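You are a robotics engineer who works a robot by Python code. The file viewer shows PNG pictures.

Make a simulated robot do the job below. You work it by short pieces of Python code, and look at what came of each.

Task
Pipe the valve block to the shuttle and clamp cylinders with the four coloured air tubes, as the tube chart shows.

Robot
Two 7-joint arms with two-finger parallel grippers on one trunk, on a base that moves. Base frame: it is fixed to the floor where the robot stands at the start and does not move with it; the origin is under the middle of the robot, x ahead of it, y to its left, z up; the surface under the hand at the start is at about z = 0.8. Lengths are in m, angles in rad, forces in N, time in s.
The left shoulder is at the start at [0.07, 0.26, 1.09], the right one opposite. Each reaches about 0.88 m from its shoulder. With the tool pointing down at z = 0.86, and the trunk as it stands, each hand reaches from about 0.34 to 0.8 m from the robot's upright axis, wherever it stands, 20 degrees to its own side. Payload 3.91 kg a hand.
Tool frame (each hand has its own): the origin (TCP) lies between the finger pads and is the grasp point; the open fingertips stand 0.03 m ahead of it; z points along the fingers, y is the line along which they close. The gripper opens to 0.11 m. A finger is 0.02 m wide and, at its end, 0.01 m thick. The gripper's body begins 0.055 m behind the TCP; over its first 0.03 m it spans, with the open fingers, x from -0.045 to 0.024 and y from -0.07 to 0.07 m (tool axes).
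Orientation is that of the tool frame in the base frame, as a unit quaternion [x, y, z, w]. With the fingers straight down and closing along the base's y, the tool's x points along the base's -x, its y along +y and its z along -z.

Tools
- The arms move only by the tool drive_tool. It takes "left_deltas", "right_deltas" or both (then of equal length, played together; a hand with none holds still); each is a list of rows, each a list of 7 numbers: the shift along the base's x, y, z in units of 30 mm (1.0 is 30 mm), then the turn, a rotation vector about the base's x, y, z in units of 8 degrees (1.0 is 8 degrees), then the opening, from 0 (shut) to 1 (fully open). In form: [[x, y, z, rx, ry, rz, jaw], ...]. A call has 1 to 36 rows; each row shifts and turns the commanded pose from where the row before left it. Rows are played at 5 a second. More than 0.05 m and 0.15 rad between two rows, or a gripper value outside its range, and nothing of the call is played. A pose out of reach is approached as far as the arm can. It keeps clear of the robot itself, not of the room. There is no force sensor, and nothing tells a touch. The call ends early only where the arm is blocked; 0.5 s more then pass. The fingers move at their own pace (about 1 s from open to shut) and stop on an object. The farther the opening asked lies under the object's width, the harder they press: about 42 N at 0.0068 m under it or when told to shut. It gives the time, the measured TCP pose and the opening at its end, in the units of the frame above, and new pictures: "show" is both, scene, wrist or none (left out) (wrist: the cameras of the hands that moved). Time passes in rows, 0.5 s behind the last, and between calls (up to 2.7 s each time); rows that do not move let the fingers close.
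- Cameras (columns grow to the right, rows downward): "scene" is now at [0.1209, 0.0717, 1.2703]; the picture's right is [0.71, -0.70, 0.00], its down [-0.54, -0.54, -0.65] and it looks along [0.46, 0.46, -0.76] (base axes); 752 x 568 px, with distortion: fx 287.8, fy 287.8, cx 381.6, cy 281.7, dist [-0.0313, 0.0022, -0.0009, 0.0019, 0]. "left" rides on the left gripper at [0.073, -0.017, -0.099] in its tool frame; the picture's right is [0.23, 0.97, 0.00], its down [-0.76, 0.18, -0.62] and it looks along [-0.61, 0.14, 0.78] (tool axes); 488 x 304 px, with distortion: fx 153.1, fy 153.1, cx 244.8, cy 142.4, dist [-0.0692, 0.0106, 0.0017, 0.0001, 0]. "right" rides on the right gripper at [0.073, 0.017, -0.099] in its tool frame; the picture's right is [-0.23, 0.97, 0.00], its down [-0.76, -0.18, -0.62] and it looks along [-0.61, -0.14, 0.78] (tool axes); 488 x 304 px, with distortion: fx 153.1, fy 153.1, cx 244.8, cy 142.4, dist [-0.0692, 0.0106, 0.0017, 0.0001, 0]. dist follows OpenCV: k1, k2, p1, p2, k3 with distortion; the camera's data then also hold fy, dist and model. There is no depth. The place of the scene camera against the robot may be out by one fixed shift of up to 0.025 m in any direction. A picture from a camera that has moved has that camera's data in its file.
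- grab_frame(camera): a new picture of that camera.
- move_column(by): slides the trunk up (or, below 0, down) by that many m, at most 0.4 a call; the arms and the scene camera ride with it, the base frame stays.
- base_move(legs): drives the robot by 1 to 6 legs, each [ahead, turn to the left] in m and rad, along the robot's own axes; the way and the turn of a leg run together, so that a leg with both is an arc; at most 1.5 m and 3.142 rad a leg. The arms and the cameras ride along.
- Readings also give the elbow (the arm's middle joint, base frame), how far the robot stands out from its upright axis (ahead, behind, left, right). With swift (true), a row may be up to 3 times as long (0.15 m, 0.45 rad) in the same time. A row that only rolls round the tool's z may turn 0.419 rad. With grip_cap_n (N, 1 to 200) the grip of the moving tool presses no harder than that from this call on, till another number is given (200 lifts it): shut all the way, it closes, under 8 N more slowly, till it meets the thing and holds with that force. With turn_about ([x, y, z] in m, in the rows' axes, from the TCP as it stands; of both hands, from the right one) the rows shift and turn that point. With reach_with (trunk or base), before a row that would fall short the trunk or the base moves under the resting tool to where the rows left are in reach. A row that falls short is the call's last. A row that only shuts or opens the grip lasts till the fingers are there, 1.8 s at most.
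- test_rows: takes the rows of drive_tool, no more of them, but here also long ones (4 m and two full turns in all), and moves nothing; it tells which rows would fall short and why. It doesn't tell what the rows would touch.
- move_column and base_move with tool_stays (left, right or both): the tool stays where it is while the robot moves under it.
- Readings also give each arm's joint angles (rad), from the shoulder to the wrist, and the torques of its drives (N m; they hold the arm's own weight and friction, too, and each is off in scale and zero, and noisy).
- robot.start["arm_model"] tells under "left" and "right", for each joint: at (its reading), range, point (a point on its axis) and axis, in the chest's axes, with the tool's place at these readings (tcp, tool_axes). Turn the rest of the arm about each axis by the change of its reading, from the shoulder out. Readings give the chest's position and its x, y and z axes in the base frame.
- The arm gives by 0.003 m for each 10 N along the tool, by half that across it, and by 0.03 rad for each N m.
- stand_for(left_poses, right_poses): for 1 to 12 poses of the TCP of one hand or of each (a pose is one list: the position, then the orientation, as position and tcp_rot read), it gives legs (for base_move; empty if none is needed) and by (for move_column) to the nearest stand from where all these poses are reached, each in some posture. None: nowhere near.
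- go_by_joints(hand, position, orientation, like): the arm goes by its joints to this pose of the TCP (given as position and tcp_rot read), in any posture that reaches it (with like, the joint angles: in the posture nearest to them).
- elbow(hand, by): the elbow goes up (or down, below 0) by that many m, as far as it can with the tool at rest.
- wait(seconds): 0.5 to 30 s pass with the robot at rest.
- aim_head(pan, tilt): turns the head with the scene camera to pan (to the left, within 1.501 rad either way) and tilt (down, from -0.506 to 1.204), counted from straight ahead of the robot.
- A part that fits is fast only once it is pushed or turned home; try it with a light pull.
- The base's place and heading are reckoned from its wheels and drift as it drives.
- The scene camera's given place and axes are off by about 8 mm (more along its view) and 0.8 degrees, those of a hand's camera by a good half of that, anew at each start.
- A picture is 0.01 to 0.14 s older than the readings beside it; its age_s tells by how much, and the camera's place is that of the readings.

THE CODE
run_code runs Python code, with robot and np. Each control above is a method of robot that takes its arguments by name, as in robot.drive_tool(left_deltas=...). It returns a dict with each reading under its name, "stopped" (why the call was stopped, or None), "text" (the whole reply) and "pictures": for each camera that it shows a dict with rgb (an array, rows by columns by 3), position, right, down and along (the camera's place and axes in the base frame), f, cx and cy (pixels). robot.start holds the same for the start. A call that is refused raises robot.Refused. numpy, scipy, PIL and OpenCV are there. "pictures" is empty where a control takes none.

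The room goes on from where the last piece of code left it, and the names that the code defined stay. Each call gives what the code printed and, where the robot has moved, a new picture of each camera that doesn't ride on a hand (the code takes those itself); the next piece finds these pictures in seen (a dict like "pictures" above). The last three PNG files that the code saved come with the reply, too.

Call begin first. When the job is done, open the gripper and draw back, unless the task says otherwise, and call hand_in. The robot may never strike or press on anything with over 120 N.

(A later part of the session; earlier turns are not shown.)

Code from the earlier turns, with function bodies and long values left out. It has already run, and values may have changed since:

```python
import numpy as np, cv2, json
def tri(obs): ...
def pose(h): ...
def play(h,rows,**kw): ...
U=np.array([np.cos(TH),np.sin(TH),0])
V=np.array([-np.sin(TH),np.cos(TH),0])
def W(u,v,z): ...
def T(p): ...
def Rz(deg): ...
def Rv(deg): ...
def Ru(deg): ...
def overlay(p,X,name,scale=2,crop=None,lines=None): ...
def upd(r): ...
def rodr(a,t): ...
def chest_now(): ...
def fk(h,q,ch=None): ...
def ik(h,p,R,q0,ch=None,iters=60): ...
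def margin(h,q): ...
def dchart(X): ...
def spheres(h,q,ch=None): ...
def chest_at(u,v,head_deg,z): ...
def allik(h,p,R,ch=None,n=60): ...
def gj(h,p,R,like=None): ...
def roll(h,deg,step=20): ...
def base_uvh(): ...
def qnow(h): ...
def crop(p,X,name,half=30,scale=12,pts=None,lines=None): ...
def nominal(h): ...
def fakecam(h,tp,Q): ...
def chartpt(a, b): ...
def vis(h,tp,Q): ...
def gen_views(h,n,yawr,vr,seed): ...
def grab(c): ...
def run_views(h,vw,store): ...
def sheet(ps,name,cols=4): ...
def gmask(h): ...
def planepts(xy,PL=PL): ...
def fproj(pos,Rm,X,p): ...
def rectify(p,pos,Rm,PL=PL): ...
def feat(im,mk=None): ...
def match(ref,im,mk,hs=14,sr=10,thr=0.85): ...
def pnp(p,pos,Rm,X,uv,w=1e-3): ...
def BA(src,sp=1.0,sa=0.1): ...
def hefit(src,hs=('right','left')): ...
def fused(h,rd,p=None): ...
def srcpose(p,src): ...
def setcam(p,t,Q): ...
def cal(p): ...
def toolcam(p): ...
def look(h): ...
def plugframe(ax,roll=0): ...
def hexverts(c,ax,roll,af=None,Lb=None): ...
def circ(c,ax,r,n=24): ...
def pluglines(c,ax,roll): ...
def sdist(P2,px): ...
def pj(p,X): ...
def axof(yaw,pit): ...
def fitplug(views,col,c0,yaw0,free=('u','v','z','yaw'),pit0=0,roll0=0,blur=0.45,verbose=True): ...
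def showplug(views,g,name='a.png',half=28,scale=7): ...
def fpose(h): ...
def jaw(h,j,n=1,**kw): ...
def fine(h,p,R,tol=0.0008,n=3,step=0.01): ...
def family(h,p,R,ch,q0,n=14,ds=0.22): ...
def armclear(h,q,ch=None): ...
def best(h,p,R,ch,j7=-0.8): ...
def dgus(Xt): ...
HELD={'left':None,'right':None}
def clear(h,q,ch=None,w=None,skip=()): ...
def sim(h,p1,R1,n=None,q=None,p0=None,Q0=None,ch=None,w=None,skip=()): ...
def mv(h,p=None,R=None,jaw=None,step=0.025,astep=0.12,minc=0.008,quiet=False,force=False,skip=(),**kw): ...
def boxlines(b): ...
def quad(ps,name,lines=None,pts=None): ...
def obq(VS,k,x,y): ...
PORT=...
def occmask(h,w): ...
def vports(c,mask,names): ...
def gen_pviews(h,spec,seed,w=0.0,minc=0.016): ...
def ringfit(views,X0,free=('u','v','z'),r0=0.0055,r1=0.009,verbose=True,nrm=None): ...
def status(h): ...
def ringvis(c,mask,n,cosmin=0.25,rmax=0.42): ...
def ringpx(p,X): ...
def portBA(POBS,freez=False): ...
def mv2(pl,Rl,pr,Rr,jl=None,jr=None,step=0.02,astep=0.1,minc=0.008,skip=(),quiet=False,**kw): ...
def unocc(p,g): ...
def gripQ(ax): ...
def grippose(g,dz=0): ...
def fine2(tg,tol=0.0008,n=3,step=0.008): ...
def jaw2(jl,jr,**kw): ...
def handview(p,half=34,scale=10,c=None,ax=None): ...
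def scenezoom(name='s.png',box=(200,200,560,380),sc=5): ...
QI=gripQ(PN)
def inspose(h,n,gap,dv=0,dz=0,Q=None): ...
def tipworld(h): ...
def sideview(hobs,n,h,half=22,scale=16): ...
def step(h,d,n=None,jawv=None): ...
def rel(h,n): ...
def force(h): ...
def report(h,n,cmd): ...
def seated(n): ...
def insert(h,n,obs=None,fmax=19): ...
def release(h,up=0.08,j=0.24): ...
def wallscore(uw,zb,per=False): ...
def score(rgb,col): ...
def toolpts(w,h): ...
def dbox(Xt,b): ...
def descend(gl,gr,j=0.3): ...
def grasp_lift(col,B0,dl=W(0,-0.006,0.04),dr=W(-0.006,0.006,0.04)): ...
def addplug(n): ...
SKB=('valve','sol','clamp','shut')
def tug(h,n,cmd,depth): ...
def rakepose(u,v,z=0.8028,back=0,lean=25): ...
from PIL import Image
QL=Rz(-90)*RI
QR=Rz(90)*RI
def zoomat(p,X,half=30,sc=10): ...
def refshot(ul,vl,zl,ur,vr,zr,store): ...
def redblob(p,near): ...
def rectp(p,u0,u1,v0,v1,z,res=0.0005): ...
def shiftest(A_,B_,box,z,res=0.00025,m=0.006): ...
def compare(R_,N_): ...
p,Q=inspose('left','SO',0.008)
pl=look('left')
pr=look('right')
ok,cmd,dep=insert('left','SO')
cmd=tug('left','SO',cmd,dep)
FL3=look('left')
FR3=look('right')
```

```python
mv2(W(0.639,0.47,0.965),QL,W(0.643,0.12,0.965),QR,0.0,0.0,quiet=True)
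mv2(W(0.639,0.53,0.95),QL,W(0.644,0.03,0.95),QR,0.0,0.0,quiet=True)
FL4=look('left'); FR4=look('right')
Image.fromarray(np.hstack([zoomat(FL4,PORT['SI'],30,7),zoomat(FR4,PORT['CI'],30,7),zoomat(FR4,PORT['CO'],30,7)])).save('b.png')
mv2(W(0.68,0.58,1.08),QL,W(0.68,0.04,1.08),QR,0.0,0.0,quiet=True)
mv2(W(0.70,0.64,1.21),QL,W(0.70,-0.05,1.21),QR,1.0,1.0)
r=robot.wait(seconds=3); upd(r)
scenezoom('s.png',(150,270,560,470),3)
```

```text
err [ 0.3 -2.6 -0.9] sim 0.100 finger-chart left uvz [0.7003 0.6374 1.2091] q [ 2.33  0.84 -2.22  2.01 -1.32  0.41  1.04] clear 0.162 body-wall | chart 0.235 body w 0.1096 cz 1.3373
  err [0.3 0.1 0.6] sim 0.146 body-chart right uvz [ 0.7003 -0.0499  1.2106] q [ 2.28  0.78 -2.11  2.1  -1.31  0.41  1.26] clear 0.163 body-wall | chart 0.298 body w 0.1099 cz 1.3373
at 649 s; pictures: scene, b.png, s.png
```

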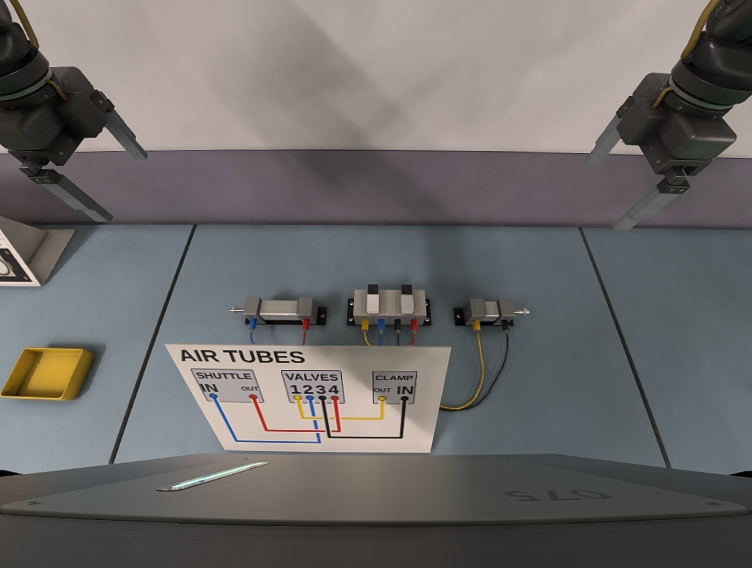

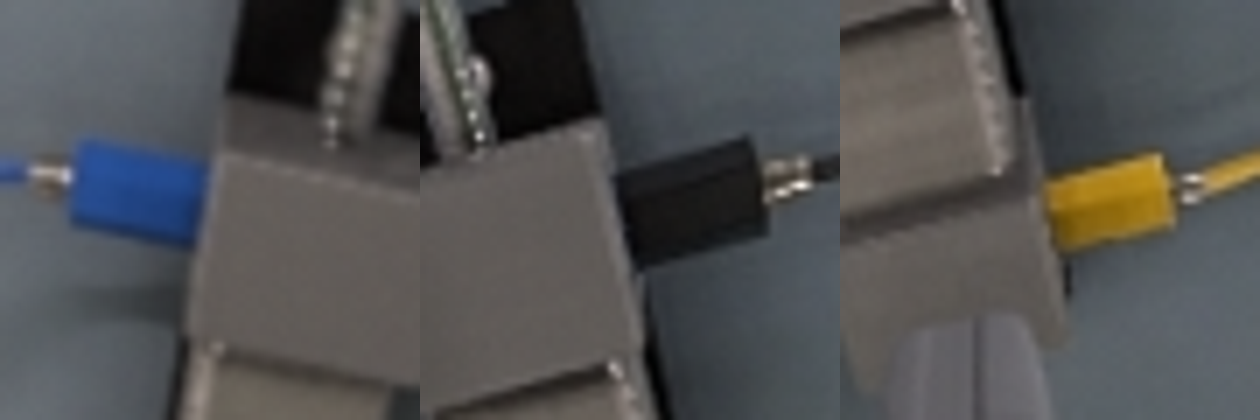

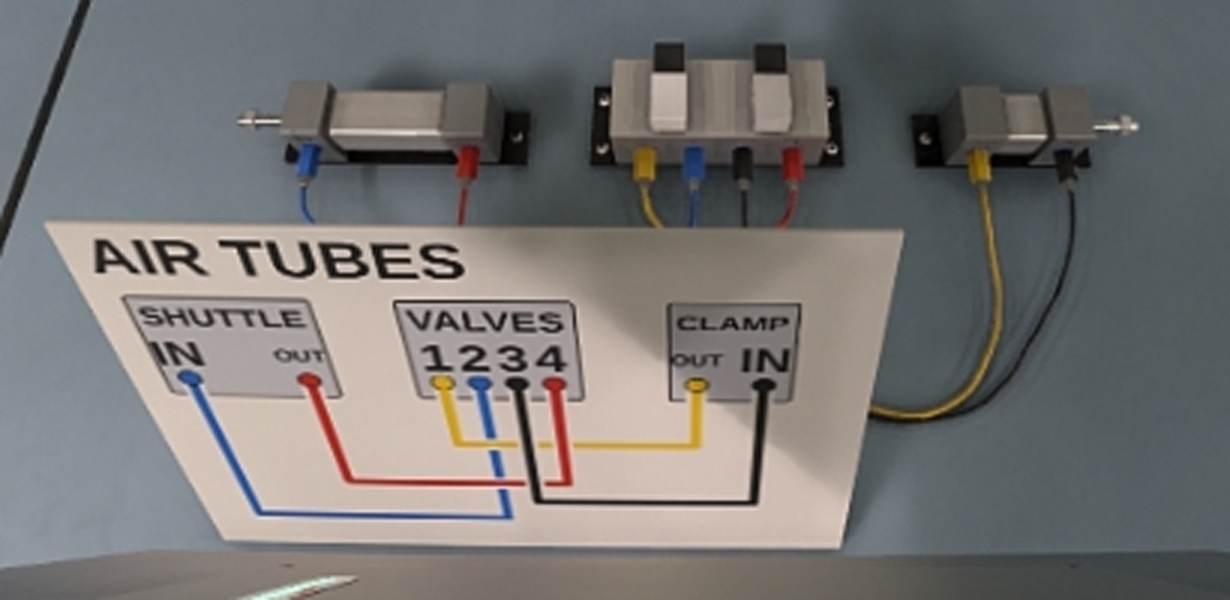

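```python
r=robot.base_move(legs=[[-0.36,0]]); upd(r)
print(r['stopped'],base_uvh()); status('left'); status('right')
pl=look('left'); pr=look('right')
Image.fromarray(np.vstack([np.array(Image.fromarray(p_['rgb']).resize((976,608),Image.LANCZOS)) for p_ in (pl,pr)])).save('a.png')
```

```text
None (np.float64(-0.117721522265466), np.float64(0.2554393532631599), np.float64(0.026380550980765527))
left uvz [0.3341 0.6336 1.2096] q [ 2.33  0.84 -2.22  2.01 -1.32  0.41  1.04] clear 0.164 finger-chart | chart 0.229 body w 0.1096 cz 1.3382
right uvz [ 0.3372 -0.0558  1.2109] q [ 2.28  0.78 -2.11  2.1  -1.31  0.41  1.26] clear 0.254 finger-chart | chart 0.296 body w 0.1099 cz 1.3382
at 652 s; pictures: scene, a.png
```

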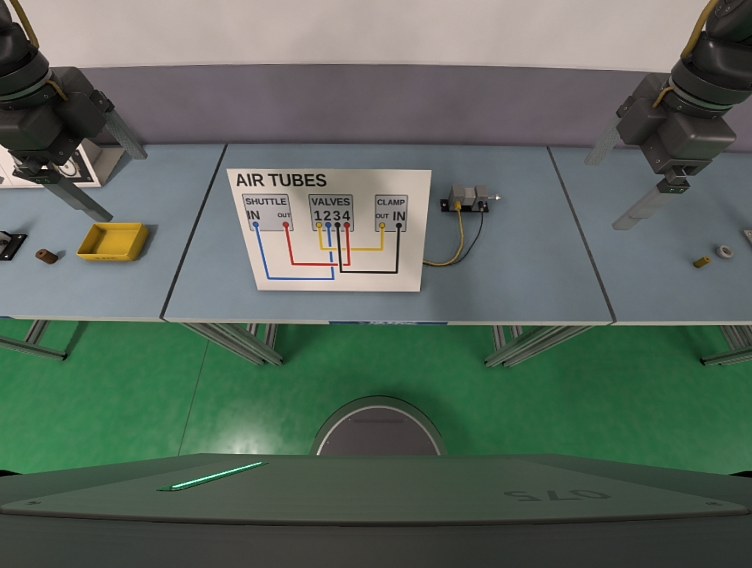

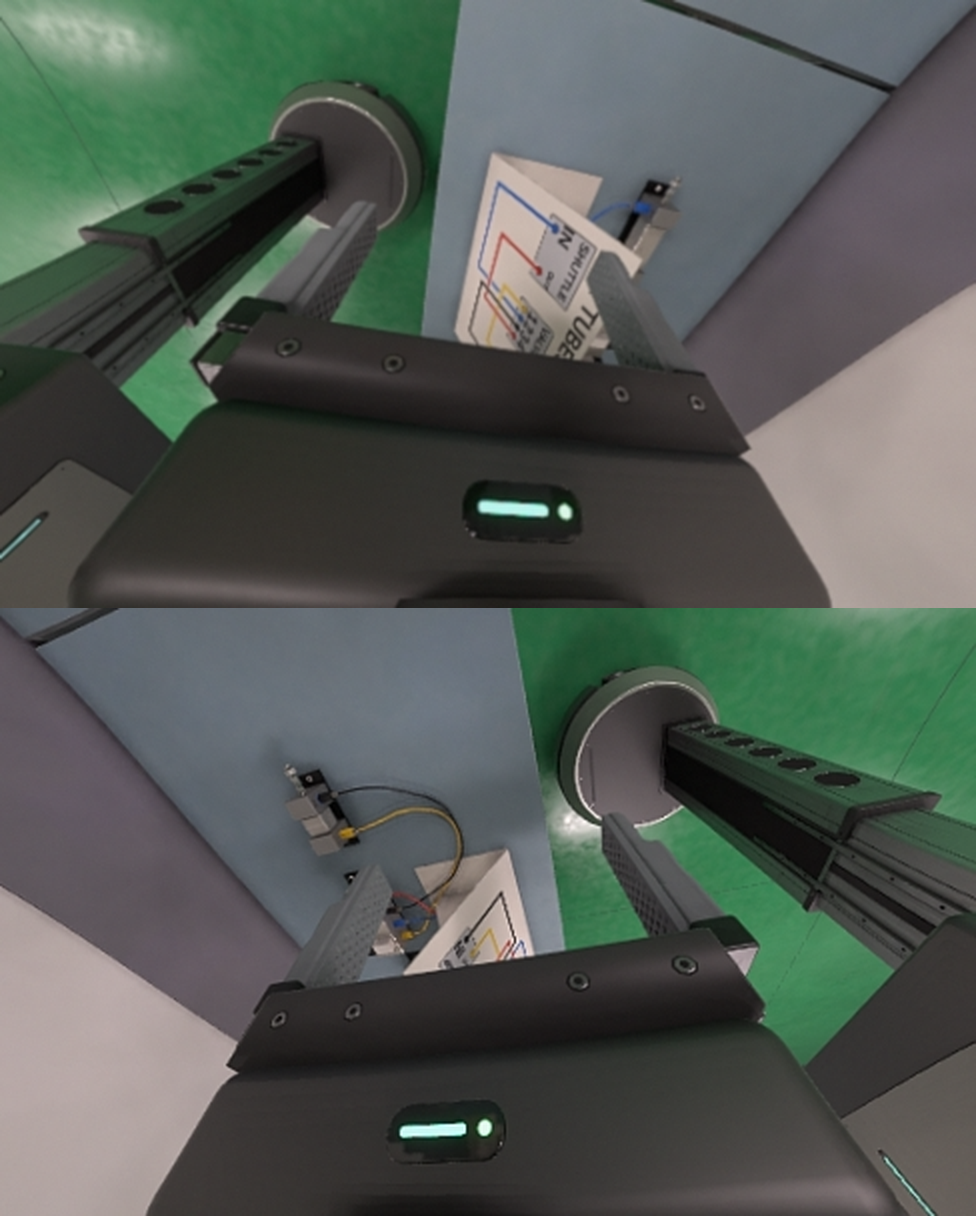

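Request:
hand_in()

```text
Handed in.
```

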